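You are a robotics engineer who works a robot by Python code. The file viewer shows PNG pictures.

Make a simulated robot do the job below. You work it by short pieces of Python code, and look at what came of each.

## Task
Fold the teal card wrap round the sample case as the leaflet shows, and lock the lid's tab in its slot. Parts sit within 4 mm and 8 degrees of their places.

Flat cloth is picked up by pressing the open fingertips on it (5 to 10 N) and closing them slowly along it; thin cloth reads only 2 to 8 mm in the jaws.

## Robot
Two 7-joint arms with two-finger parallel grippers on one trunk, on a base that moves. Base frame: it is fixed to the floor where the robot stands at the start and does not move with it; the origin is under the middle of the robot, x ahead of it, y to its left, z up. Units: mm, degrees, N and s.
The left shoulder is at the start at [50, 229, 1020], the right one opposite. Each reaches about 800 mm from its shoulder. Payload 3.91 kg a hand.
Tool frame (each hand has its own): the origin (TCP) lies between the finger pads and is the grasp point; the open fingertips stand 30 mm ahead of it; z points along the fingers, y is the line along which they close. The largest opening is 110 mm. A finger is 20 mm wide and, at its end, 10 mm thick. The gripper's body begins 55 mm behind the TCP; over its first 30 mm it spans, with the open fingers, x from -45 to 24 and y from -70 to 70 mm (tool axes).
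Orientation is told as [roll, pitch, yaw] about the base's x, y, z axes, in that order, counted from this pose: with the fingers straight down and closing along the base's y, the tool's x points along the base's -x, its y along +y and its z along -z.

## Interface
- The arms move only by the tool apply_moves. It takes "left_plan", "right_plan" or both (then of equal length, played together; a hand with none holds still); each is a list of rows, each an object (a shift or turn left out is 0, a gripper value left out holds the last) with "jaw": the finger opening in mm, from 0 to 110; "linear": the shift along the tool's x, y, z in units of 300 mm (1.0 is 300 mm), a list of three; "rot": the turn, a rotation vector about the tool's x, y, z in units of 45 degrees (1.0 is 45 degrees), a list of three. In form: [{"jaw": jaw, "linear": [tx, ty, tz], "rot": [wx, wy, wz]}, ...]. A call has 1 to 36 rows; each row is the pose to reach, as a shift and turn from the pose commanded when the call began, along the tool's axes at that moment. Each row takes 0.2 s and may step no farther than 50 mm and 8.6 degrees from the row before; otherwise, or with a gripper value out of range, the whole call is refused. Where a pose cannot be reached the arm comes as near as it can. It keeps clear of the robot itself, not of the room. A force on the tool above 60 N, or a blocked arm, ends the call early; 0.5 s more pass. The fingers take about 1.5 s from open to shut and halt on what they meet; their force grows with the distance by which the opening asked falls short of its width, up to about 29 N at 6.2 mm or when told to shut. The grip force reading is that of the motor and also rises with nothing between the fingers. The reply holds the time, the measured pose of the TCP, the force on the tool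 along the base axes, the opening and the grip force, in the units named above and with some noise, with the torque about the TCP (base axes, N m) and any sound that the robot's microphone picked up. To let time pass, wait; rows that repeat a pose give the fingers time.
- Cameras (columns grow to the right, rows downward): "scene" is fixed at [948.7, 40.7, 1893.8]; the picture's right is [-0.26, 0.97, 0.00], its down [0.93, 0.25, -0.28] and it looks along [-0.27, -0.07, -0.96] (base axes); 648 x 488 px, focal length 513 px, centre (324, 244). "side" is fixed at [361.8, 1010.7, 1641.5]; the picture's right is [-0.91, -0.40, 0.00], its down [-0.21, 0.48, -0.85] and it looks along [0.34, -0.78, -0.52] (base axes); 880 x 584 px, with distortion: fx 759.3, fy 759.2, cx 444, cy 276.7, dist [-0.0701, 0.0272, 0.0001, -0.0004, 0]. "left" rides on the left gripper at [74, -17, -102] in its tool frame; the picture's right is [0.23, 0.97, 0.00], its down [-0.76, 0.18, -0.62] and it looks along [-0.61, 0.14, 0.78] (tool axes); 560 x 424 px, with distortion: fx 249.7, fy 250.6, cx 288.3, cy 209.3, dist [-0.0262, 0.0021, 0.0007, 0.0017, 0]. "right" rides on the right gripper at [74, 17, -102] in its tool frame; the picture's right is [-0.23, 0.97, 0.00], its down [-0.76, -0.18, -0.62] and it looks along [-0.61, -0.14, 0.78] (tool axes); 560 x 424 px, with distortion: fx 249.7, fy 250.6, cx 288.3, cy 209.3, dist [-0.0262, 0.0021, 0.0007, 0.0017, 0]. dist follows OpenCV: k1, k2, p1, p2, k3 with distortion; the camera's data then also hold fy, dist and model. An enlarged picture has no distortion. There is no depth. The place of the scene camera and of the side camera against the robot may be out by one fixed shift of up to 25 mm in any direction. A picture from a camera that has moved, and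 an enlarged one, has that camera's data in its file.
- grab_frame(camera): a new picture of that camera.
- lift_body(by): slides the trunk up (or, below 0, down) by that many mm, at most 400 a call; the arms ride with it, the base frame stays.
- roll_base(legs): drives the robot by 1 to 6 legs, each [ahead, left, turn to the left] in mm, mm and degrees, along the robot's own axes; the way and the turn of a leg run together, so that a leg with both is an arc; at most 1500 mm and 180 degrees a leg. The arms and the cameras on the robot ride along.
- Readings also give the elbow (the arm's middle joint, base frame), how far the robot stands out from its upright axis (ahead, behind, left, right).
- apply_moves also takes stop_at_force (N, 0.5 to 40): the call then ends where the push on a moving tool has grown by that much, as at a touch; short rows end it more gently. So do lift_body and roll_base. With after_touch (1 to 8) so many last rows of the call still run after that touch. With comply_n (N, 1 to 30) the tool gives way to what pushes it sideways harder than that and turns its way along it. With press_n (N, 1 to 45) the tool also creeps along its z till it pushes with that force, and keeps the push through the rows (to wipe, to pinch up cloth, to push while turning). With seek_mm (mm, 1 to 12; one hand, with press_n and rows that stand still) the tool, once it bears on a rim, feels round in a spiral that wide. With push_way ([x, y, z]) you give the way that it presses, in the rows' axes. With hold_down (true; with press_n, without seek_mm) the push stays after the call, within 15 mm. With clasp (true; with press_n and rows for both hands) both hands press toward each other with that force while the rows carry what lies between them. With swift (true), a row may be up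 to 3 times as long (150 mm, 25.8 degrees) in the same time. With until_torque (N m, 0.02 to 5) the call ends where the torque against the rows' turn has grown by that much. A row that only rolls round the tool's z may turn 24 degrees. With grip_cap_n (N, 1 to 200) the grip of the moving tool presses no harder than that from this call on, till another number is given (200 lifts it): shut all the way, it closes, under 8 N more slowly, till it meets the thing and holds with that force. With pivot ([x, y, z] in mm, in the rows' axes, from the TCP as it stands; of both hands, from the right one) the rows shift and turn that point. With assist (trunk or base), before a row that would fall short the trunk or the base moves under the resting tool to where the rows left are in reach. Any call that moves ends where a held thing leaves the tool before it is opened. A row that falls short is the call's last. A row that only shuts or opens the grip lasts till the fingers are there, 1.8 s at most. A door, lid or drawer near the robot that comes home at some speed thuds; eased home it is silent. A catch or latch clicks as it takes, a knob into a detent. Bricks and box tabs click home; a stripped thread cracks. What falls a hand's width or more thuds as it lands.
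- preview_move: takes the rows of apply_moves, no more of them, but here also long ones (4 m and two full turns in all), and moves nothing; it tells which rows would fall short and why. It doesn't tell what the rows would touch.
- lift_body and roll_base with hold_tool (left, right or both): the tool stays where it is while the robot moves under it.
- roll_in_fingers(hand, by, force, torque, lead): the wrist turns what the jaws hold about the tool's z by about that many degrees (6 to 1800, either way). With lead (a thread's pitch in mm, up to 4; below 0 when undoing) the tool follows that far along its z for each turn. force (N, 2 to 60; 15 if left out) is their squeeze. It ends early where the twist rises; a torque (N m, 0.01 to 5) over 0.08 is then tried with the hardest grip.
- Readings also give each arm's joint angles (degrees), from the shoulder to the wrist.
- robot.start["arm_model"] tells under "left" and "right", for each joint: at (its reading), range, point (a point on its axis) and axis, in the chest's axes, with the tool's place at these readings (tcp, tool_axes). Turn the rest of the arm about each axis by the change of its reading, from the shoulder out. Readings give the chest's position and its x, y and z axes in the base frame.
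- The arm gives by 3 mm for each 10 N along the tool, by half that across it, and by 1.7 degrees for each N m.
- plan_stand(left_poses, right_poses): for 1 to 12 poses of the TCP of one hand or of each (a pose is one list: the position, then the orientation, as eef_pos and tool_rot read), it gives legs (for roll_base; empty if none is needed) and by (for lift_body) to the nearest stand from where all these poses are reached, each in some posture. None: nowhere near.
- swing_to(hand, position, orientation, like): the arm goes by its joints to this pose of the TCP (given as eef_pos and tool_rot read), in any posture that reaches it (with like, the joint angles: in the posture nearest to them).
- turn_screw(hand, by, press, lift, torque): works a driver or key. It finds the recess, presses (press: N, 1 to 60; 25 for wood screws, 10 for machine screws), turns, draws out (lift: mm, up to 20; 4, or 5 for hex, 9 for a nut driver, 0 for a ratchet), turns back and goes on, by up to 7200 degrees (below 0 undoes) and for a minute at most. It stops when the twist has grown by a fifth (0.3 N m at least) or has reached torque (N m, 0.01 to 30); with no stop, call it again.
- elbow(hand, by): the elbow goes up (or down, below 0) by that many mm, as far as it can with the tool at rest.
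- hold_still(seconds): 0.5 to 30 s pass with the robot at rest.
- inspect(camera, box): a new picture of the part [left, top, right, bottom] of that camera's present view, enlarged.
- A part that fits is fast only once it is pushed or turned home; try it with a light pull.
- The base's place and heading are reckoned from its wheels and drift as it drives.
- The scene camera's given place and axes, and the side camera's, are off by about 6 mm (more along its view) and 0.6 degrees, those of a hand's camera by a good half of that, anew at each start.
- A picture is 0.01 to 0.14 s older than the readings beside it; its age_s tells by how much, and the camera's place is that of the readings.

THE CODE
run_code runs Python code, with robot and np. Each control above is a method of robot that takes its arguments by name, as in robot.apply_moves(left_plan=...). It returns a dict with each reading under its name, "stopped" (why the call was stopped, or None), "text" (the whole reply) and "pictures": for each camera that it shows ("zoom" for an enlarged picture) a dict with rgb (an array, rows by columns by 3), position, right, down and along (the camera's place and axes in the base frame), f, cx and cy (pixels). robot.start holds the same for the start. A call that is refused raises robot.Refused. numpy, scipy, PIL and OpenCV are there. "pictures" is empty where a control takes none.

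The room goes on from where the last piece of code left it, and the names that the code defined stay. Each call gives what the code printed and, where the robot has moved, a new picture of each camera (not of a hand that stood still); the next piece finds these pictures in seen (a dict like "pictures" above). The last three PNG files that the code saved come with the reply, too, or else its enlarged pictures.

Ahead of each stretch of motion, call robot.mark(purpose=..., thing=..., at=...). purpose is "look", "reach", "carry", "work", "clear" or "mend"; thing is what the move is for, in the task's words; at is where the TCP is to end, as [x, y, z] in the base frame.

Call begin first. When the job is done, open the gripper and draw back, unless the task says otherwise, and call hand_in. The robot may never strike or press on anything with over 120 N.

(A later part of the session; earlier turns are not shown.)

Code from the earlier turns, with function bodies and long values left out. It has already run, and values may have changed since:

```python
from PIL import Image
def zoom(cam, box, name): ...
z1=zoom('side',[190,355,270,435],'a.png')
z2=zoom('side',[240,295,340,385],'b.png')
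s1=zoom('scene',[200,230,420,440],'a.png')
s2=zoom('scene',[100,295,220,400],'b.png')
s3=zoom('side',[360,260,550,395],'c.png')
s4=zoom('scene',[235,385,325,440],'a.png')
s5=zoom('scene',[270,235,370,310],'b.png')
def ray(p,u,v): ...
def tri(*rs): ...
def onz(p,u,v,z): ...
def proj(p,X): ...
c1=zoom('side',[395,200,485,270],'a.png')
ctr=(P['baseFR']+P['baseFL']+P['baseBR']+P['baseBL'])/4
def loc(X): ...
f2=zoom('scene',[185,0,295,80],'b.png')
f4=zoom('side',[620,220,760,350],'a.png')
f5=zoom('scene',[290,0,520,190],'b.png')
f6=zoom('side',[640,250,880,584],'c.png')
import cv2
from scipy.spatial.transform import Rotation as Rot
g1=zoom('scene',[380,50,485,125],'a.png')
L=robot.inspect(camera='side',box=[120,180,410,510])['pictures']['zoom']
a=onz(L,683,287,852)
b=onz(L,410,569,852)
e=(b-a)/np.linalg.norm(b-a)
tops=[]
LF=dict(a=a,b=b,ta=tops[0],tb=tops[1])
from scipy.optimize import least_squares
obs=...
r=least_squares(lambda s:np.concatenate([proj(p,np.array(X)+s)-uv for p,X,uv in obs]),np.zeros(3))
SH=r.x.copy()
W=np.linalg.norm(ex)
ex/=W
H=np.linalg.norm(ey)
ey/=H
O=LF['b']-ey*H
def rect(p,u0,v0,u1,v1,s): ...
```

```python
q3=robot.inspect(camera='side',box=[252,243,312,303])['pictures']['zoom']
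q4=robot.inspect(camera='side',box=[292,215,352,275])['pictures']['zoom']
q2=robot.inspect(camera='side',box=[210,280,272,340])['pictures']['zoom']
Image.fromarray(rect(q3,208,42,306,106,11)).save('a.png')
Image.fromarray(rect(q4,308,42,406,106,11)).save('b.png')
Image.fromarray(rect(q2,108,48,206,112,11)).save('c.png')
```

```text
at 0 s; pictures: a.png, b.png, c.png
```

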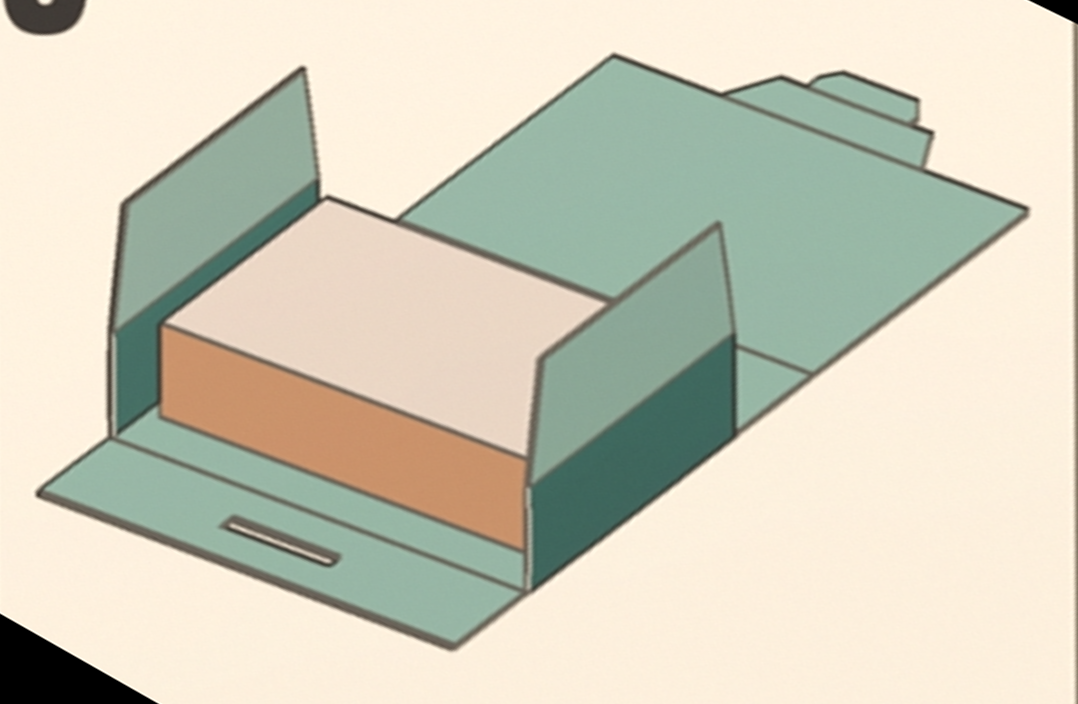

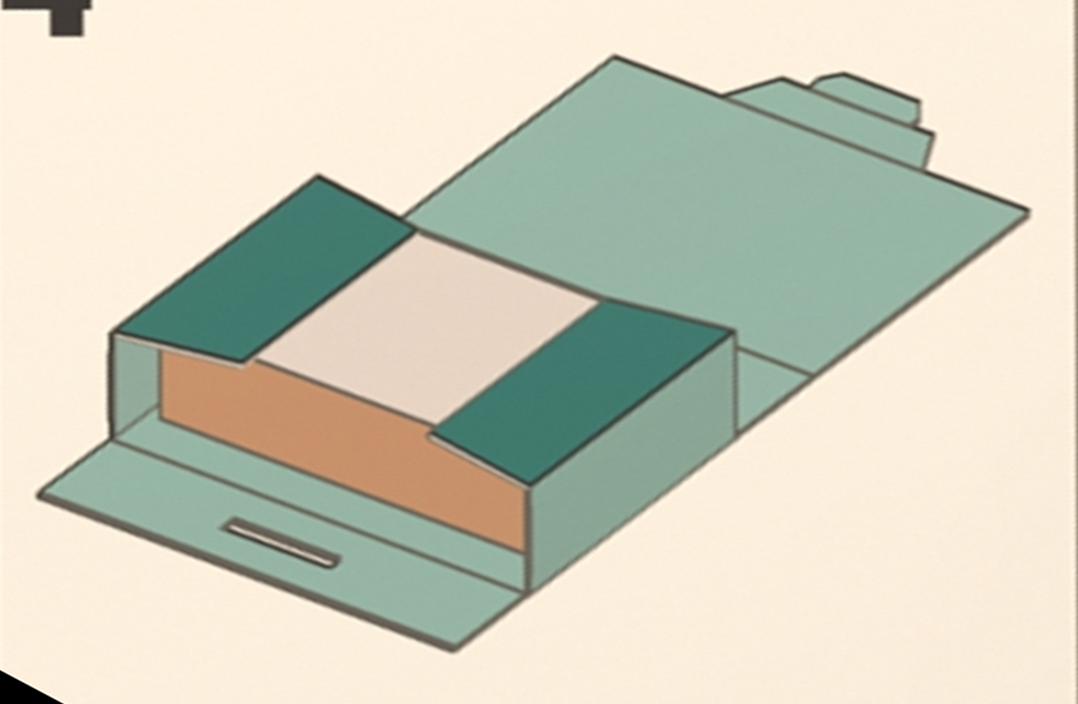

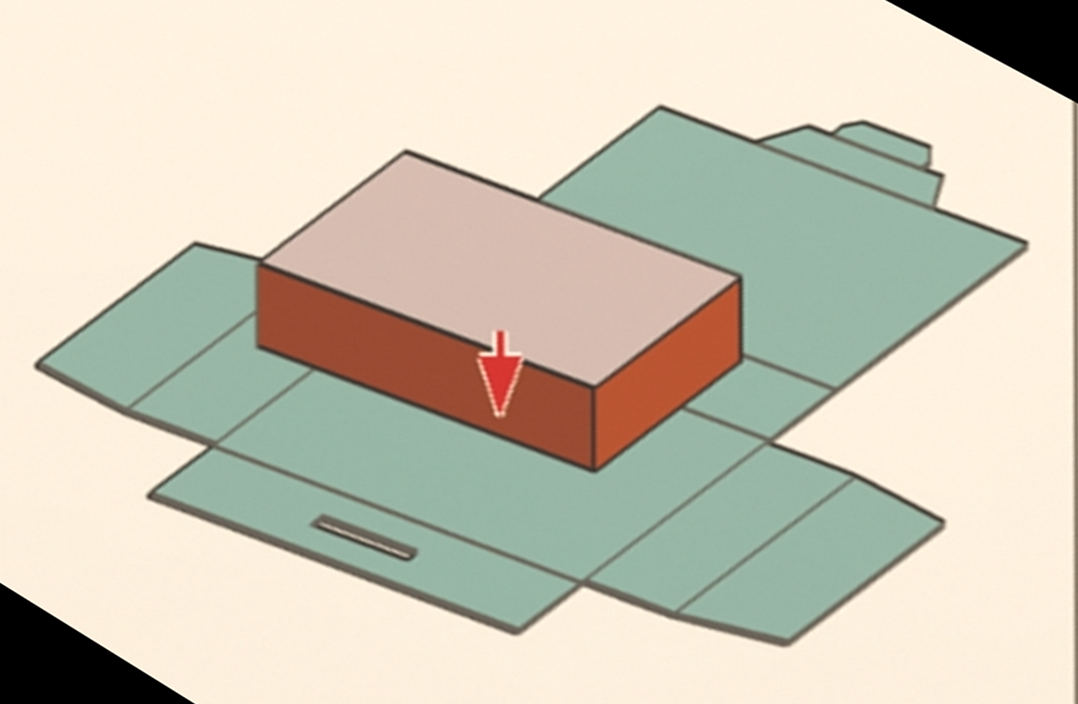

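```python
def ony(p,u,v,y):
    o,d=ray(p,u,v);return o+d*(y-o[1])/d[1]
for uv in [(870,100),(802,133),(775,190),(755,246)]: print('chest',ony(f6,*uv,24)-SH)
print('knee',tri(ray(f5,150,392),ray(f6,585,485)))
print('leg',onz(f6,393,445,0)-SH)
for uv in [(337,93),(355,0)]:
    o,d=ray(f5,*uv);print([ (o+d*(z-o[2])/d[2]-SH) for z in (700,800,900)])
AM=robot.start['arm_model']
def fk(hand,q):
    m=AM[hand];R=np.eye(3);t=np.zeros(3);pts=[]
    for i in range(7):
        p=np.array(m['point'][i]);a=np.array(m['axis'][i]);a=a/np.linalg.norm(a)
        pts.append(R@p+t)
        Ri=Rot.from_rotvec(a*np.radians(q[i]-m['at'][i])).as_matrix()
        t=R@(p-Ri@p)+t;R=R@Ri
    return R@np.array(m['tcp'])+t,R@np.array(m['tool_axes']).T,pts
for q4_ in (2,10,20,30,60,86,120,144):
    q=list(AM['right']['at']);q[3]=q4_;p,R,pp=fk('right',q);print(q4_,np.linalg.norm(pp[5]-pp[1]))
import inspect as I
print([m for m in dir(robot) if not m.startswith('_')])
print(robot.plan_stand(right_poses=[[947,-317,890,0,0,77.5],[785,-66,890,0,0,87],[1040,-76,883,0,0,87],[770,-230,883,0,0,0]],left_poses=[[784,100,883,0,0,0],[675,-62,883,0,0,-90]]))
```

```text
chest [ 132.3   -0.2 1100.5]
chest [ 167.8   -0.2 1059.7]
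chest [ 171.9   -0.2 1002.1]
chest [171.8  -0.2 943.4]
knee (array([ 233.9, -110.5,  461.7]), [np.float64(15.03454094710306), np.float64(15.034540947102975)])
leg [ 460.3 -547.7    0.7]
[array([-25.3,   0.3, 700.7]), array([ 56.4,   1.7, 800.7]), array([138.2,   3. , 900.7])]
[array([-148.5,   -6.3,  700.7]), array([-56.4,  -4.4, 800.7]), array([ 35.6,  -2.5, 900.7])]
2 610.5421351454002
10 611.1053602872228
20 607.6248334881055
30 599.5211932877617
60 548.2618839186413
86 473.4340243533035
120 339.75285645086797
144 226.7599093110869
['Refused', 'start']
{'stopped': None, 'text': 'legs: [[450.0, 75.0, 0.0]]\nby: 100.0', 'legs': [[450.0, 75.0, 0.0]], 'by': 100.0, 'pictures': {}}
at 0 s; pictures: scene, side
```

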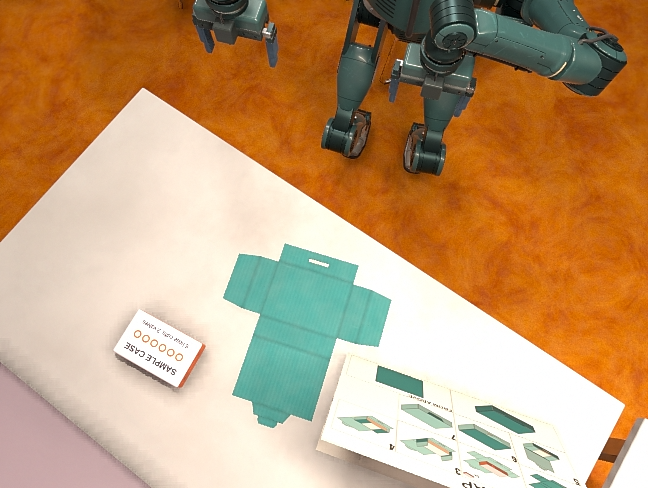

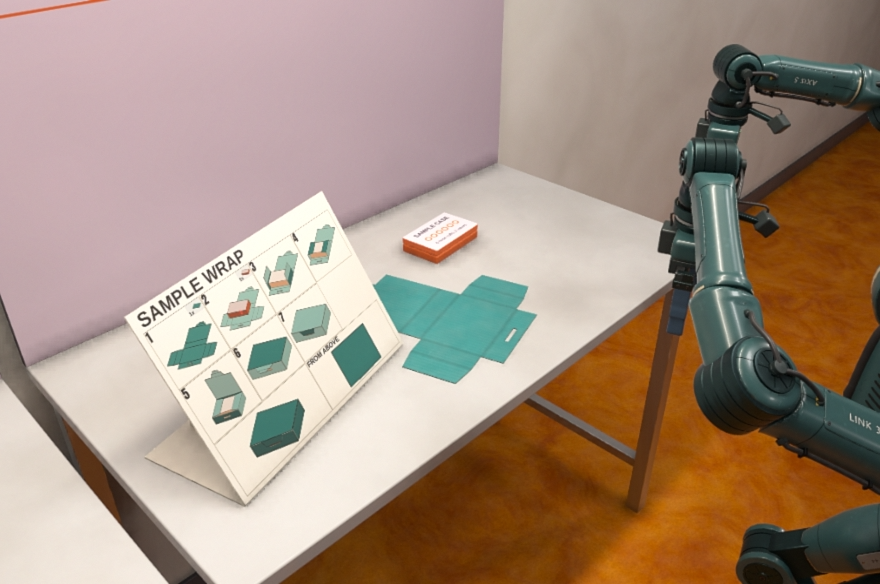

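```python
R0=np.diag([-1.,1,-1])
def Rof(rpy): return Rot.from_euler('xyz',rpy,degrees=True).as_matrix()@R0
def rpyof(R): return Rot.from_matrix(R@R0.T).as_euler('xyz',degrees=True)
ST={}
def upd(r,show=True):
    for k,v in r.items():
        if k not in('pictures',): ST[k]=v
    if show:
        print('t',r.get('time_s'),'stopped:',r['stopped'])
        for h in('left','right'):
            print(' ',h,r[h+'_eef_pos'],r[h+'_tool_rot'],'F',r[h+'_wrist_force'],'M',r[h+'_moment'],'jaw',r[h+'_grip_width'],r[h+'_finger_force'])
        ex=[k for k in r if k not in robot.start]
        if ex: print('  ',{k:r[k] for k in ex})
    return r
robot.mark(purpose='reach',thing='sample case',at=[796,-282,1225])
r=upd(robot.lift_body(by=100))
r=upd(robot.roll_base(legs=[[380,0,0]]))
print(r['text'])
```

```text
t 1.8 stopped: None
  left [412.2, 64.3, 1192.1] [-0.1, 0.0, 0.0] F [-0.3, -0.5, -0.6] M [-0.01, 0.0, 0.03] jaw 110.3 0.1
  right [415.7, -281.8, 1224.1] [0.1, -0.1, 0.0] F [0.7, 0.7, 0.3] M [0.03, 0.0, -0.03] jaw 109.8 0.0
t 4.3 stopped: None
  left [793.5, 63.9, 1192.3] [0.0, 0.0, 0.0] F [0.4, -0.3, 0.2] M [-0.02, -0.03, 0.06] jaw 110.3 0.1
  right [799.4, -281.1, 1225.4] [0.1, -0.1, 0.1] F [-1.1, -0.6, -0.1] M [0.01, -0.07, 0.0] jaw 109.8 0.1
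time_s: 4.3
left_eef_pos: [793.5, 63.9, 1192.3]
left_tool_rot: [0.0, 0.0, 0.0]
left_wrist_force: [0.4, -0.3, 0.2]
left_moment: [-0.02, -0.03, 0.06]
left_grip_width: 110.3
left_finger_force: 0.1
left_joint angles: [114.5, 19.9, -73.5, 85.1, -66.9, 115.2, -106.2]
left_elbow: [704.5, 318.6, 1249.1]
right_eef_pos: [799.4, -281.1, 1225.4]
right_tool_rot: [0.1, -0.1, 0.1]
right_wrist_force: [-1.1, -0.6, -0.1]
right_moment: [0.01, -0.07, 0.0]
right_grip_width: 109.8
right_finger_force: 0.1
right_joint angles: [-19.7, 142.6, 39.5, 86.1, -41.6, 99.0, -152.1]
right_elbow: [532.4, -405.7, 1351.6]
trunk travel left (down, up): [-339.0, 164.0]
robot x, y, heading: [380.9, 4.1, 0.1]
stands out: [461.0, 295.0, 384.0, 481.0]
chest position: [382.8, 0.4, 1119.4]
chest axes: [[1.0, 0.001, 0.0008], [-0.001, 1.0, 0.0], [-0.0008, 0.0, 1.0]]
at 4 s; pictures: scene, right, left, side
```

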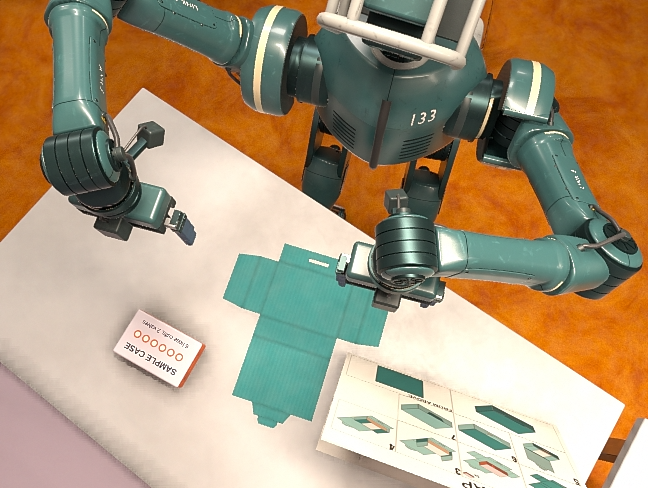

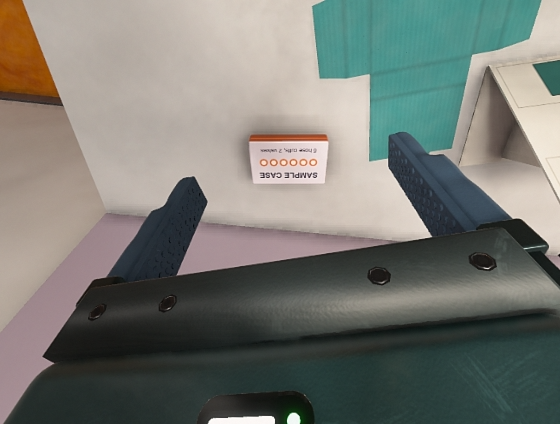

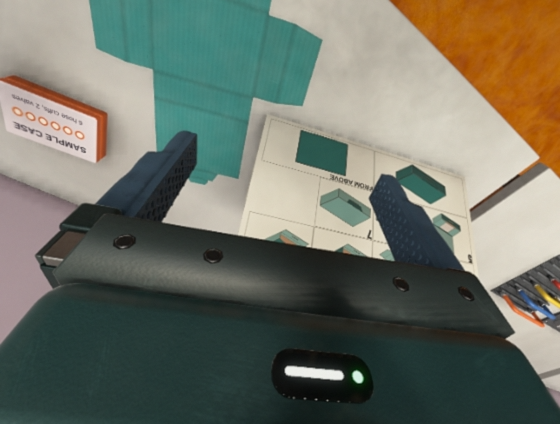

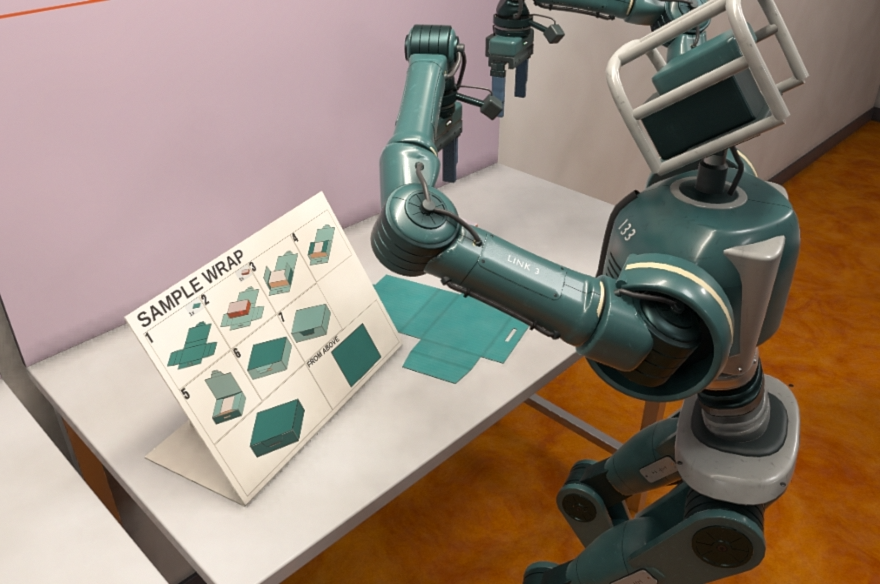

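```python
def projd(p,X):
    X=np.atleast_2d(X);d=X-p['position'];zz=d@p['along']
    x=(d@p['right'])/zz;y=(d@p['down'])/zz
    if 'dist' in p:
        k1,k2,p1,p2,k3=p['dist'];r2=x*x+y*y;s=1+k1*r2+k2*r2*r2+k3*r2**3
        x,y=x*s+2*p1*x*y+p2*(r2+2*x*x),y*s+p1*(r2+2*y*y)+2*p2*x*y
    return np.stack([p['cx']+p['f']*x,p['cy']+p.get('fy',p['f'])*y],1)
half=[(-99.2,81.3),(-58.2,81.3),(-57.8,82.3),(-57.8,122.3),(-49.4,165.3),(49.4,165.3),(57.8,122.3),(57.8,82.3),(58.2,81.3),(223.2,81.3),(223.2,39.6),(244.2,29.7),(244.2,20.2),(250,20.2),(257.2,15.2)]
OUT=np.array(half+[(x,-y) for x,y in half[::-1]])
WP=dict(c=ctr-SH,yaw=-2.34)
def W(x,y=None,z=None,wp=None):
    wp=wp or WP
    v=np.array(x,float) if y is None else np.array([x,y,z],float)
    return Rot.from_euler('z',wp['yaw'],degrees=True).apply(v)+wp['c']
def Wi(X,wp=None):
    wp=wp or WP
    return Rot.from_euler('z',-wp['yaw'],degrees=True).apply(np.array(X,float)-wp['c'])
CP=dict(c=np.array([945.9,-292.8,886])-SH,yaw=-12.6)
CO=np.array([(-46.5,-74.5,0),(-46.5,74.5,0),(46.5,74.5,0),(46.5,-74.5,0)])
def overlay(p,polys,name,s=2):
    im=cv2.resize(p['rgb'],None,fx=s,fy=s,interpolation=cv2.INTER_CUBIC)
    for poly in polys:
        uv=projd(p,poly)*s-0.5
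        cv2.polylines(im,[np.int32(uv*16)],True,(255,0,255),1,cv2.LINE_AA,4)
    Image.fromarray(im).save(name)
O3=np.c_[OUT,np.zeros(len(OUT))]
def snap(cam,box):
    r=robot.inspect(camera=cam,box=box);p=dict(r['pictures']['zoom']);p['cam']=cam
    return p
h1=snap('right',[225,0,555,215]);h2=snap('left',[0,0,330,215])
overlay(h1,[W(O3),W(CO,wp=CP)],'a.png');overlay(h2,[W(O3),W(CO,wp=CP)],'b.png')
r=robot.inspect(camera='right',box=[225,0,555,215]);print(r.keys());print(r['text'])
for i in range(3):
    r=robot.grab_frame(camera='right');print(r.keys(),r['pictures']['right']['position'].tolist(),r['pictures']['right']['along'].tolist())
```

```text
dict_keys(['stopped', 'text', '1.64 times; it has an f, cx and cy of its own', 'pictures'])
1.64 times; it has an f, cx and cy of its own
dict_keys(['stopped', 'text', 'taken', 'pictures']) [725.3, -264.8, 1326.0] [0.6073, -0.1405, -0.782]
dict_keys(['stopped', 'text', 'taken', 'pictures']) [725.3, -264.8, 1326.0] [0.6073, -0.1405, -0.782]
dict_keys(['stopped', 'text', 'taken', 'pictures']) [725.3, -264.8, 1326.0] [0.6073, -0.1405, -0.782]
at 4 s; pictures: a.png, b.png
```

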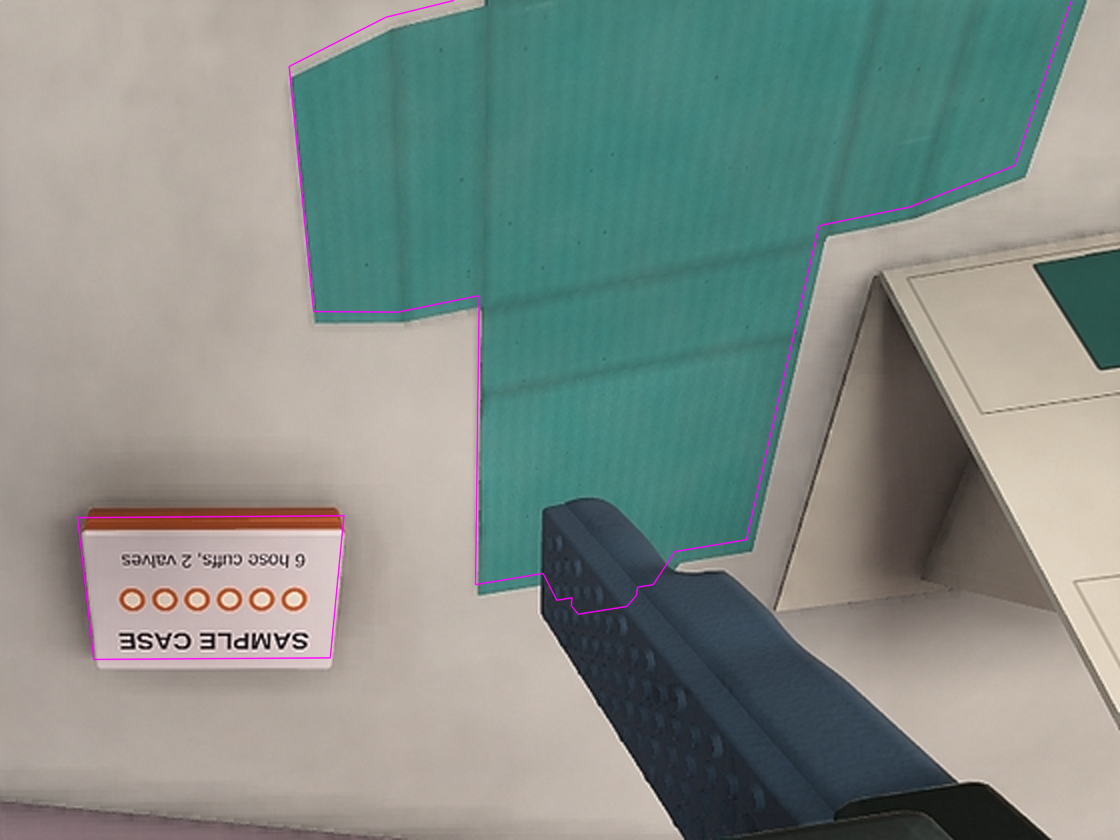

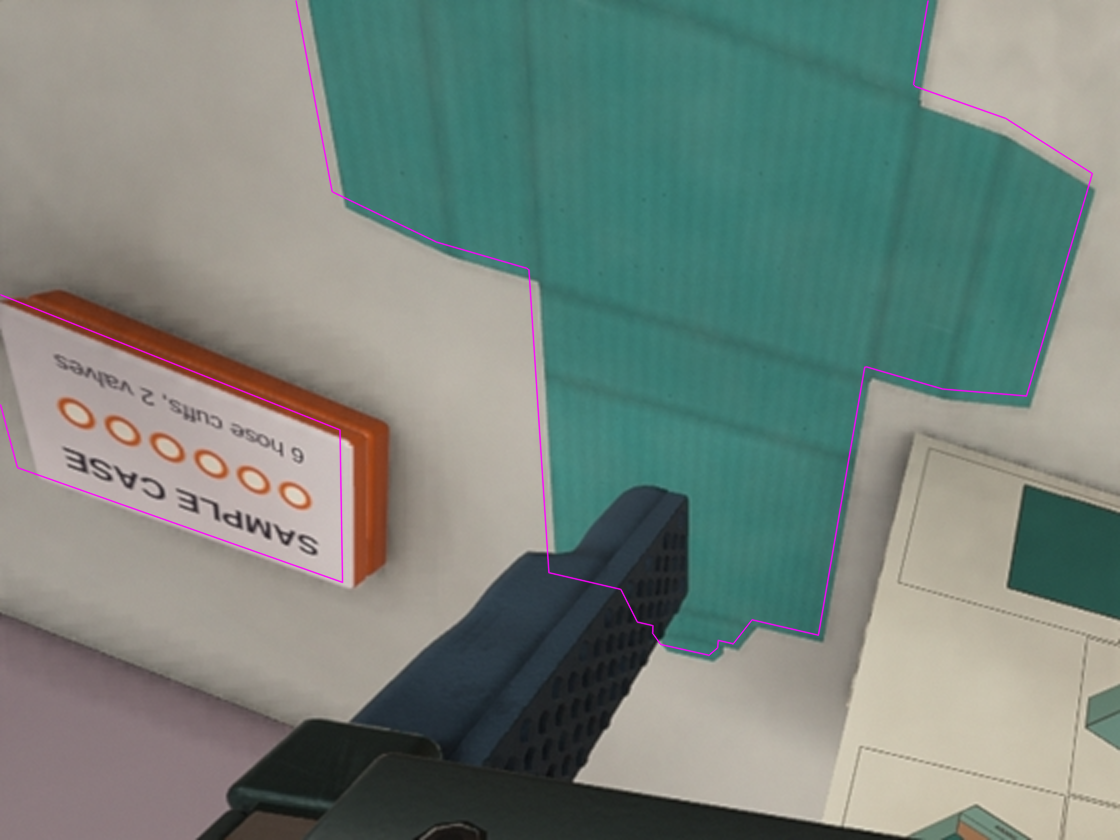

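```python
from scipy.ndimage import map_coordinates
TH=1.6
def axes(p):
    A=np.array([p['right'],p['down'],p['along']],float).T
    u,s,vt=np.linalg.svd(A);return u@vt
def corr(p,e):
    A=axes(p);q=dict(p);q['position']=np.array(p['position'])+A@e[:3]
    B=A@Rot.from_rotvec(np.radians(e[3:6])).as_matrix();q['right'],q['down'],q['along']=B.T
    return q
def samp(im,uv):
    return np.stack([map_coordinates(im[...,c].astype(float),[uv[:,1]-.5,uv[:,0]-.5],order=1) for c in range(3)],1)
def edges(p,rng,wp=None,keep=None):
    out=[];cam=Wi(p['position'],wp);h,w=p['rgb'].shape[:2];im=p['rgb'].astype(float)
    ch=[im[...,c] for c in range(3)]
    for i in range(len(OUT)):
        a,b=OUT[i],OUT[(i+1)%len(OUT)];Ln=np.linalg.norm(b-a)
        if Ln<15: continue
        t=(b-a)/Ln;n=np.array([-t[1],t[0]])
        for s in np.arange(4,Ln-3,4):
            m=a+t*s
            if keep and not keep(m): continue
            z=-TH if (cam[:2]-m)@n>0 else 0
            M=np.array([[*m,z],[*(m+t),z],[*(m+n),z]])
            X=W(M,wp=wp)
            dd=X[0]-p['position']
            if dd@p['along']<0.4*np.linalg.norm(dd): continue
            uv=projd(p,X);tt=uv[1]-uv[0];tt/=np.linalg.norm(tt);nn=np.array([-tt[1],tt[0]])
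            if nn@(uv[2]-uv[0])<0: nn=-nn
            ss=np.arange(-rng,rng+.01,.25);q=uv[0]+ss[:,None]*nn
            if q.min()<1 or q[:,0].max()>w-1 or q[:,1].max()>h-1: continue
            c=np.stack([map_coordinates(x,[q[:,1]-.5,q[:,0]-.5],order=1) for x in ch],1)
            i0,o0=c[:4].mean(0),c[-4:].mean(0)
            if not(i0[1]>i0[0]*1.35 and i0[1]>=i0[2]*.95 and o0[0]>i0[0]+40 and abs(o0[0]-o0[1])<35): continue
            g=np.gradient(cv2.GaussianBlur(c[:,0:1],(1,0),0,sigmaY=2.5)[:,0]);k=np.argmax(g)
            if k<3 or k>len(g)-4: continue
            dk=.5*(g[k-1]-g[k+1])/(g[k-1]-2*g[k]+g[k+1]-1e-9)
            out.append(np.r_[M[0],uv[0]+nn*(ss[k]+.25*dk),nn])
    return np.array(out)
def eres(p,E,wp=None): return ((projd(p,W(E[:,:3],wp=wp))-E[:,3:5])*E[:,5:7]).sum(1)
def fitcam(p,rngs=(16,7,5),e0=None,keep=None,wp=None):
    e=np.zeros(6) if e0 is None else e0.copy();ei=e.copy()
    for g in rngs:
        E=edges(corr(p,e),g,wp,keep)
        r=least_squares(lambda e:np.r_[eres(corr(p,e),E,wp),(e-ei)[:3]/30,(e-ei)[3:]/3],e,loss='soft_l1',f_scale=.5);e=r.x
    rs=eres(corr(p,e),E,wp);return e,E[np.abs(rs)<1.2],np.sqrt(np.median(rs**2))
np.set_printoptions(precision=2,suppress=True,linewidth=160)
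VIEWS=[]
for p in (h1,h2):
    e,E,m=fitcam(p);print(e,len(E),m);VIEWS.append((p,E))
# ---- motion helpers
def pose(h): return np.array(ST[h+'_eef_pos'],float),Rof(ST[h+'_tool_rot'])
def rows(base,poses,jaws=None):
    p0,Rb=base;out=[]
    for i,(p,R) in enumerate(poses):
        d={'linear':(Rb.T@(p-p0)/300).tolist(),'rot':(np.degrees(Rot.from_matrix(Rb.T@R).as_rotvec())/45).tolist()}
        if jaws is not None and jaws[i] is not None: d['jaw']=float(jaws[i])
        out.append(d)
    return out
from scipy.interpolate import PchipInterpolator
from scipy.spatial.transform import Slerp
def path(way,n,ts=None,ease=True):
    P=np.array([w[0] for w in way]);Rs=Rot.from_matrix([w[1] for w in way])
    if ts is None:
        d=[max(np.linalg.norm(P[i+1]-P[i])/40,np.degrees((Rs[i].inv()*Rs[i+1]).magnitude())/7,1e-3) for i in range(len(P)-1)]
        ts=np.r_[0,np.cumsum(d)]
    ts=np.array(ts,float)/ts[-1]
    v=np.ones(n)
    if ease and n>4: v[0]=v[-1]=.4;v[1]=v[-2]=.8
    u=np.clip(np.cumsum(v)/v.sum(),0,1)
    return list(zip(PchipInterpolator(ts,P)(u),Slerp(ts,Rs)(u).as_matrix()))
cpos=CP['c']+[6,2,0]
Rg=Rof([0,0,-102.6])
pl=rows(pose('right'),path([pose('right'),(cpos+[0,0,110],Rg),(cpos+[0,0,3],Rg)],20))
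print(robot.preview_move(right_plan=pl)['text'])
```

```text
[ 5.83 -4.96  0.7   0.12 -0.69 -0.4 ] 189 0.0876938005537572
[-2.54 -3.85 -5.63 -0.01  0.09 -0.03] 201 0.1273179592127299
right hand would fall short: row 20 (row 20: joint 1, 2 at its end (1 is at the shoulder); short by 17.0 mm and 0.0 degrees; another posture of the arm reaches the last pose; with assist the robot looks for a place from which the rows are in reach)
at 4 s; pictures: scene, side
```

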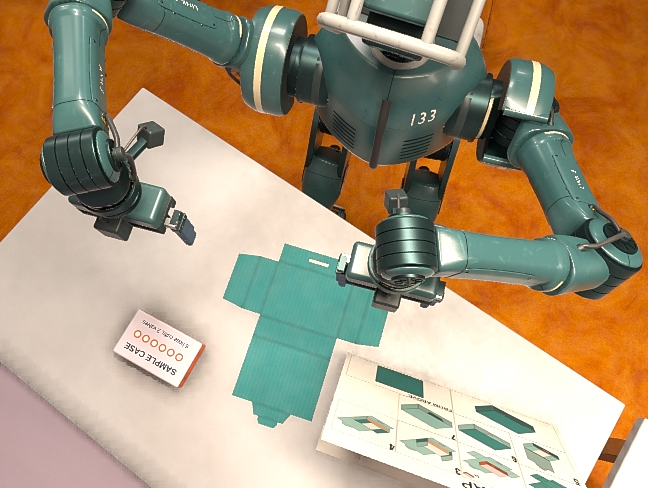

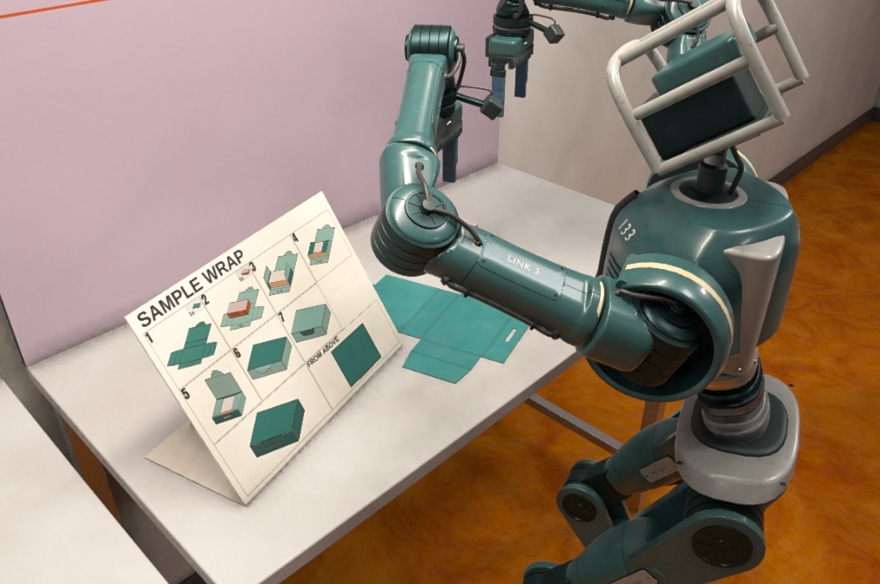

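```python
def chest(): return np.array(ST['chest position'],float),np.array(ST['chest axes'],float).T
def fkw(h,q,ch=None):
    c,A=ch or chest();p,R,pts=fk(h,q);return c+A@p,A@R,[c+A@x for x in pts]
def ik(h,p,R,q0,ch=None,w=.02,qref=None):
    lo,hi=np.array(AM[h]['range']).T;q0=np.clip(np.array(q0,float),lo+.1,hi-.1);qref=q0 if qref is None else np.array(qref)
    def f(q):
        a,B,_=fkw(h,q,ch);return np.r_[a-p,3*np.degrees(Rot.from_matrix(B@R.T).as_rotvec()),w*(q-qref)]
    r=least_squares(f,q0,bounds=(lo,hi));return r.x,np.linalg.norm(r.fun[:6])
pre=cpos+[0,0,95]
for q3_ in(-30,-45,-60,-75,-90):
    q,e=ik('right',pre,Rg,[75,30,q3_,55,60,100,-60]);print(q,e,fkw('right',q)[2][3])
q,e=ik('right',pre,Rg,[75,30,-60,55,60,100,-60])
qa=np.array(ST['right_joint angles'])
for s in np.linspace(0,1,9):
    p,R,pts=fkw('right',qa+(q-qa)*s);print(p,R[:,2],pts[3])
for X,Rr in [(W(8,0,36),Rof([0,0,-92])),(W(0,-180,29),Rof([0,0,-92])),(W(235,0,29),Rof([0,-4,-2])),(W(235,-60,29),Rof([0,0,-92]))]:
    qq,e=ik('right',X,Rr,q);print(qq,e,fkw('right',qq)[2][3])
```

```text
[  74.99  -16.42   50.16   67.17  119.53  115.   -116.23] 0.018445663776883215 [ 727.73 -155.35 1053.94]
[  74.99  -16.42   50.15   67.17  119.53  115.   -116.23] 0.020690708654304744 [ 727.73 -155.35 1053.94]
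[ 115.26   37.28 -127.38   67.15  -62.96   79.4   -56.64] 0.025422768860330465 [ 670.12 -403.39 1218.  ]
[ 123.25   30.08 -147.     67.15  -46.45   71.14  -62.67] 0.02638603338853593 [ 671.18 -374.23 1255.67]
[ 123.25   30.08 -147.     67.15  -46.45   71.14  -62.67] 0.026398700356286546 [ 671.18 -374.23 1255.67]
[ 798.92 -280.64 1224.68] [-0. -0. -1.] [ 533.23 -406.64 1353.41]
[ 773.98 -419.27 1226.39] [ 0.14  0.13 -0.98] [ 462.07 -463.9  1320.1 ]
[ 744.39 -514.57 1169.82] [ 0.24  0.29 -0.93] [ 419.54 -506.9  1256.69]
[ 744.41 -545.81 1078.54] [ 0.26  0.46 -0.85] [ 416.96 -532.27 1182.62]
[ 779.6  -514.24  992.09] [ 0.21  0.59 -0.78] [ 453.6  -538.51 1120.57]
[ 830.96 -442.51  937.58] [ 0.08  0.65 -0.76] [ 517.07 -526.08 1089.29]
[ 878.   -365.69  919.16] [-0.04  0.57 -0.82] [ 587.54 -497.19 1098.1 ]
[ 916.68 -317.15  931.7 ] [-0.09  0.35 -0.93] [ 644.03 -455.1  1144.94]
[ 953.55 -314.96  981.74] [-0.  0. -1.] [ 670.12 -403.39 1218.  ]
[ 113.29   19.72 -124.48  108.2   -74.79   59.63  -10.38] 0.01757281380486144 [ 710.66 -317.34 1226.84]
[ 117.73   53.5  -133.12  119.76  -85.17   64.84  -28.94] 0.01663943720097575 [ 613.18 -468.87 1198.73]
[  94.4     1.83 -118.02   39.07  -67.42   73.22 -144.18] 0.03882133082867612 [ 743.22 -220.45 1134.11]
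[  96.13    7.64 -122.96   40.46  -60.75   74.8   -60.91] 0.01751902076755075 [ 741.91 -252.78 1141.89]
at 4 s; pictures: none, as the robot has not moved
```

```python
def ik3(h,p,R,q0,q3,ch=None):
    w=np.ones(7)*.002;w[2]=.5;qr=np.array(q0,float);qr[2]=q3
    return ik(h,p,R,qr,ch,w=w,qref=qr)
for dz in (130,170):
  pre=cpos+[0,0,dz]
  for q3_ in(-70,-80,-90,-100,-115,-130):
    q,e=ik3('right',pre,Rg,[100,40,q3_,67,-80,90,-56],q3_)
    tr=[fkw('right',qa+(q-qa)*s) for s in np.linspace(0,1,21)]
    Pp=np.array([t[0] for t in tr]);d=Pp[-1]-Pp[0];d/=np.linalg.norm(d)
    tips=min(min((t[0]+t[1]@[0,s*65,30])[2] for s in(-1,1)) for t in tr)
    print(dz,q,round(e,2),'dev',np.linalg.norm(np.cross(Pp-Pp[0],d),axis=1).max().round(),'minz',Pp[:,2].min().round(),tips.round())
```

```text
130 [ 88.85  40.05 -70.    65.41 -99.09 107.11 -53.5 ] 0.0 dev 306.0 minz 966.0 933.0
130 [ 94.1   41.12 -80.    65.41 -92.47 102.87 -53.06] 0.0 dev 303.0 minz 964.0 931.0
130 [ 99.47  41.48 -90.    65.41 -86.11  98.69 -53.11] 0.0 dev 299.0 minz 960.0 928.0
130 [ 104.84   41.12 -100.     65.41  -79.8    94.55  -53.63] 0.0 dev 295.0 minz 956.0 925.0
130 [ 112.63   39.24 -115.     65.41  -70.     88.33  -55.31] 0.0 dev 290.0 minz 948.0 918.0
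130 [ 119.74   35.65 -130.     65.41  -59.21   82.09  -58.28] 0.0 dev 281.0 minz 938.0 909.0
170 [ 93.54  38.4  -70.    62.24 -98.16 110.93 -54.5 ] 0.0 dev 311.0 minz 987.0 957.0
170 [ 98.56  39.44 -80.    62.24 -91.28 106.77 -54.14] 0.0 dev 307.0 minz 985.0 955.0
170 [103.69  39.79 -90.    62.24 -84.67 102.68 -54.29] 0.0 dev 303.0 minz 982.0 952.0
170 [ 108.83   39.44 -100.     62.24  -78.13   98.63  -54.92] 0.0 dev 299.0 minz 978.0 948.0
170 [ 116.27   37.6  -115.     62.24  -68.07   92.6   -56.76] 0.0 dev 294.0 minz 969.0 941.0
170 [ 123.04   34.11 -130.     62.24  -57.14   86.64  -59.84] 0.0 dev 285.0 minz 958.0 932.0
at 4 s; pictures: none, as the robot has not moved
```

```python
pre=cpos+[0,0,130]
q,e=ik3('right',pre,Rg,[100,40,-95,67,-80,90,-56],-95)
robot.mark(purpose='reach',thing='sample case',at=(cpos+[0,0,3]).tolist())
try:
    r=upd(robot.swing_to(hand='right',position=pre.tolist(),orientation=[0,0,-102.6],like=q.tolist()))
    print(r['right_joint angles'],r['right_elbow'],r['chest position'])
except robot.Refused as ex: print('refused',ex)
```

```text
t 8.8 stopped: None
  left [794.3, 66.1, 1192.2] [0.0, 0.0, 0.0] F [0.6, 0.1, -1.4] M [0.01, -0.02, -0.01] jaw 110.3 0.0
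  right [954.6, -314.5, 1017.0] [0.1, 0.0, -102.8] F [0.5, -0.1, 0.1] M [0.01, -0.01, -0.02] jaw 109.8 0.1
[101.2, 41.6, -92.9, 65.6, -84.3, 97.5, -52.9] [674.9, -416.7, 1165.3] [384.3, 0.6, 1118.8]
at 9 s; pictures: scene, right, side
```

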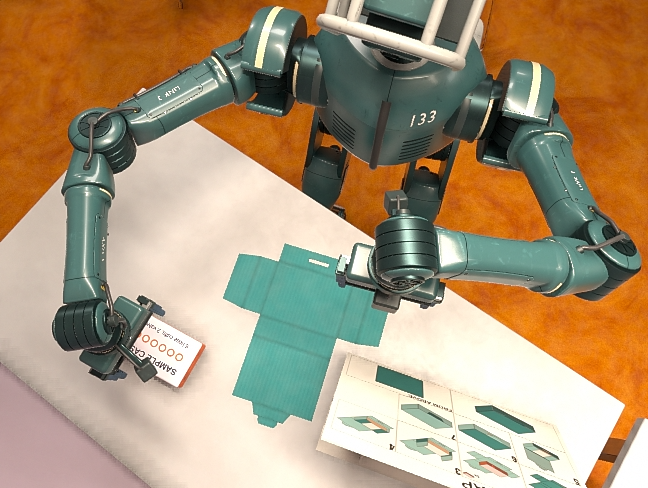

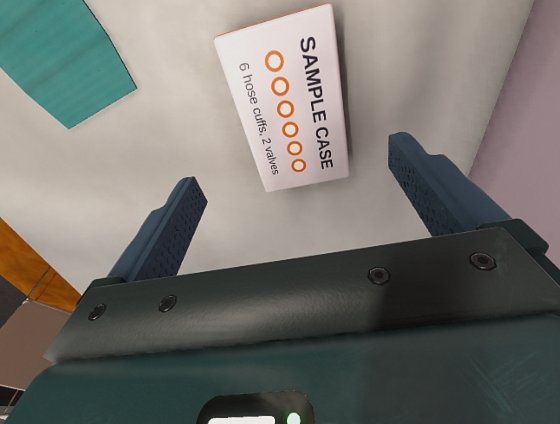

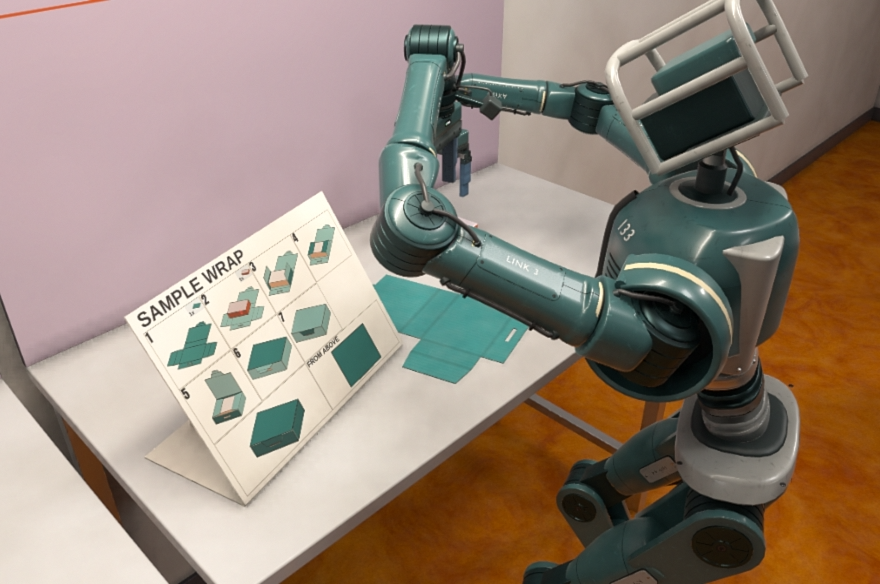

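```python
h3=snap('right',[150,0,430,205]);h4=snap('right',[0,0,190,140])
def toolpts(h,pts):
    p,R=pose(h);return np.array(pts,float)@R.T+p
def fingerpolys(h,w=None):
    w=(w if w is not None else ST[h+'_grip_width'])/2;out=[]
    for s in(-1,1):
        out.append(toolpts(h,[(10,s*w,-40),(10,s*w,30),(-10,s*w,30),(-10,s*w,-40)]))
        out.append(toolpts(h,[(10,s*w,30),(10,s*(w+10),30),(10,s*(w+10),5),(10,s*w,5)]))
    return out
h5=snap('right',[140,105,460,260])
overlay(h3,[W(CO,wp=CP)+[6,2,0]],'a.png');overlay(h5,fingerpolys('right'),'b.png')
def rings(p,cp,sp=19.1):
    out=[];im=p['rgb'].astype(float);og=im[...,0]-im[...,2]
    m=(og>75).astype(np.uint8)
    cs,hi=cv2.findContours(m,cv2.RETR_CCOMP,cv2.CHAIN_APPROX_NONE)
    cen=[np.array(cv2.fitEllipse(c)[0])+.5 for c,hh in zip(cs,hi[0]) if hh[3]>=0 and len(c)>=10]
    return np.array(cen)
for p in (h1,h2,h3,s2,c1): print(rings(p,CP))
```

```text
[[147.11 299.58]
 [130.91 299.66]
 [114.73 299.64]
 [ 98.5  299.9 ]
 [ 82.5  299.9 ]
 [ 66.33 300.11]]
[[147.58 248.06]
 [126.94 240.22]
 [105.54 232.26]
 [ 83.89 223.89]
 [ 61.5  215.5 ]
 [ 38.45 206.84]]
[[298.23 338.26]
 [290.34 304.6 ]
 [281.87 268.34]
 [272.46 227.93]
 [261.94 183.12]
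 [250.17 133.25]]
[[412.89 289.62]
 [373.97 267.76]
 [335.39 246.03]
 [296.92 224.42]
 [258.6  202.97]
 [220.35 181.42]]
[[344.48 322.36]
 [390.22 293.68]
 [435.26 265.44]
 [479.56 237.53]
 [373.5  449.  ]
 [429.38 450.26]
 [322.85 430.05]
 [470.39 428.08]
 [489.89 415.13]
 [271.21 410.84]
 [509.24 402.3 ]
 [220.44 391.78]
 [528.34 389.79]
 [202.95 385.06]
 [181.06 376.91]
 [546.93 377.43]
 [170.95 373.23]
 [152.28 366.42]
 [566.12 364.85]
 [585.06 352.49]
 [615.31 332.21]
 [643.04 313.7 ]
 [662.43 300.84]
 [679.38 289.63]
 [699.02 276.58]
 [716.96 264.76]
 [523.21 210.15]
 [566.44 182.95]]
at 9 s; pictures: a.png, b.png
```

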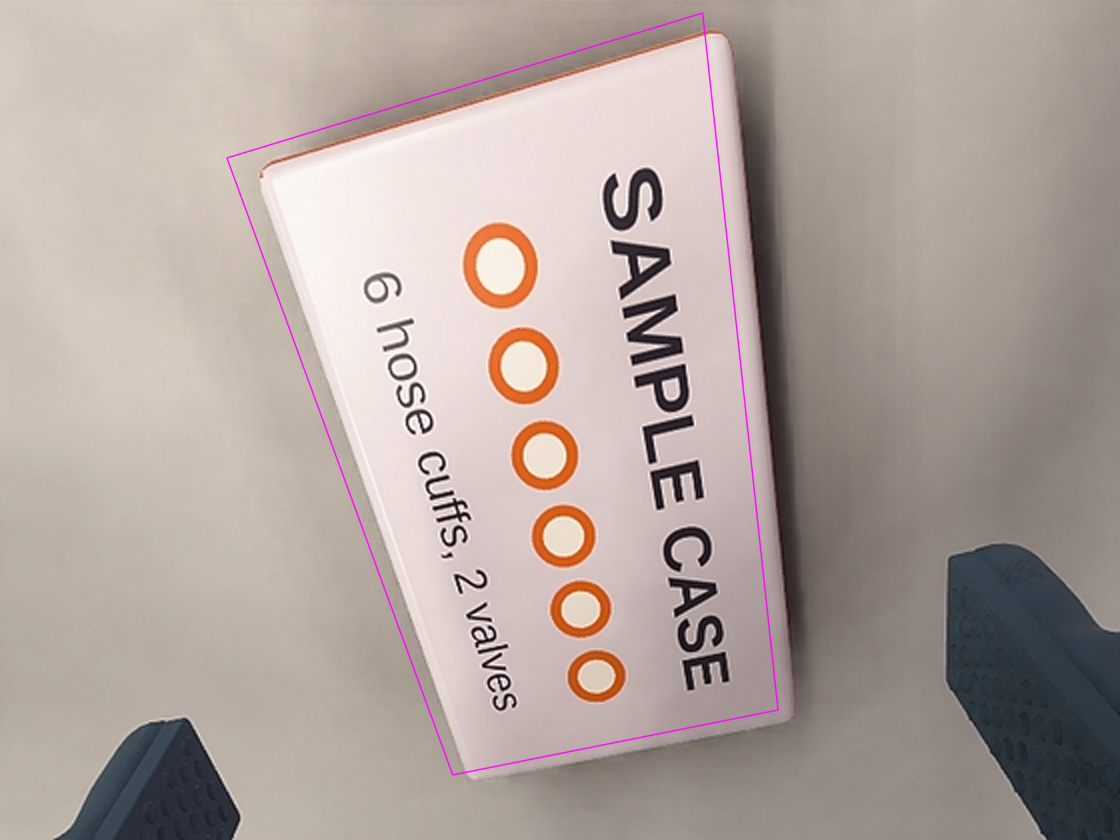

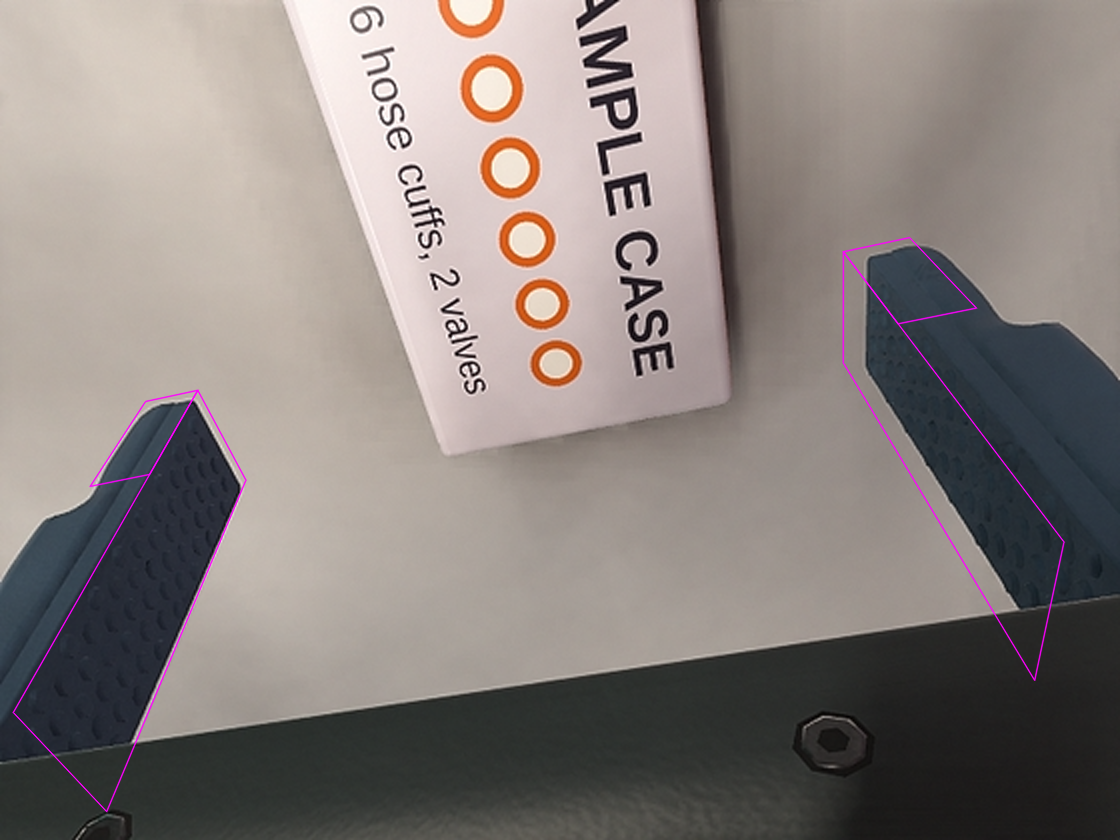

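```python
h6=snap('left',[125,105,445,260]);overlay(h6,fingerpolys('left'),'a.png')
PR5=pose('right');PL6=pose('left')
for p in (s1,s3,s2,c1,s4,s5): p['cam']='scene' if p['rgb'].shape[1]==648 else 'side'
for p in (s1,s3,s4,s5):
    e0=np.r_[axes(p).T@(-SH),0,0,0];e,E,m=fitcam(p,(8,5),e0);print(e,len(E),m);VIEWS.append((p,E))
e,E,m=fitcam(h4,(30,10,6));print(e,len(E),m);VIEWS.append((h4,E))
for h,p,(pp,R) in(('right',h5,PR5),('left',h6,PL6)): print(R.T@(p['position']-pp),(R.T@axes(p)).round(4).tolist())
```

```text
[-22.78  -0.04   2.21   0.25  -0.07  -0.01] 293 0.16326802392777828
[ 12.28 -15.4   13.22  -0.11  -0.22  -0.07] 240 0.16907952875505292
[-25.12 -37.79  12.75  -1.91   0.04  -0.12] 51 0.15695858451493008
[ -6.8  -19.92   5.43  -0.82  -0.91   0.16] 69 0.07455970161483695
[-5.24 -4.37  8.64 -0.11 -0.92 -0.7 ] 57 0.21263217878087895
[  72.11   17.43 -100.97] [[-0.2269, -0.7611, -0.6077], [0.9739, -0.1772, -0.1418], [0.0002, -0.624, 0.7814]]
[  72.   -18.  -102.3] [[0.2262, -0.7614, -0.6075], [0.9741, 0.1768, 0.1411], [-0.0001, -0.6237, 0.7817]]
at 9 s; pictures: a.png
```

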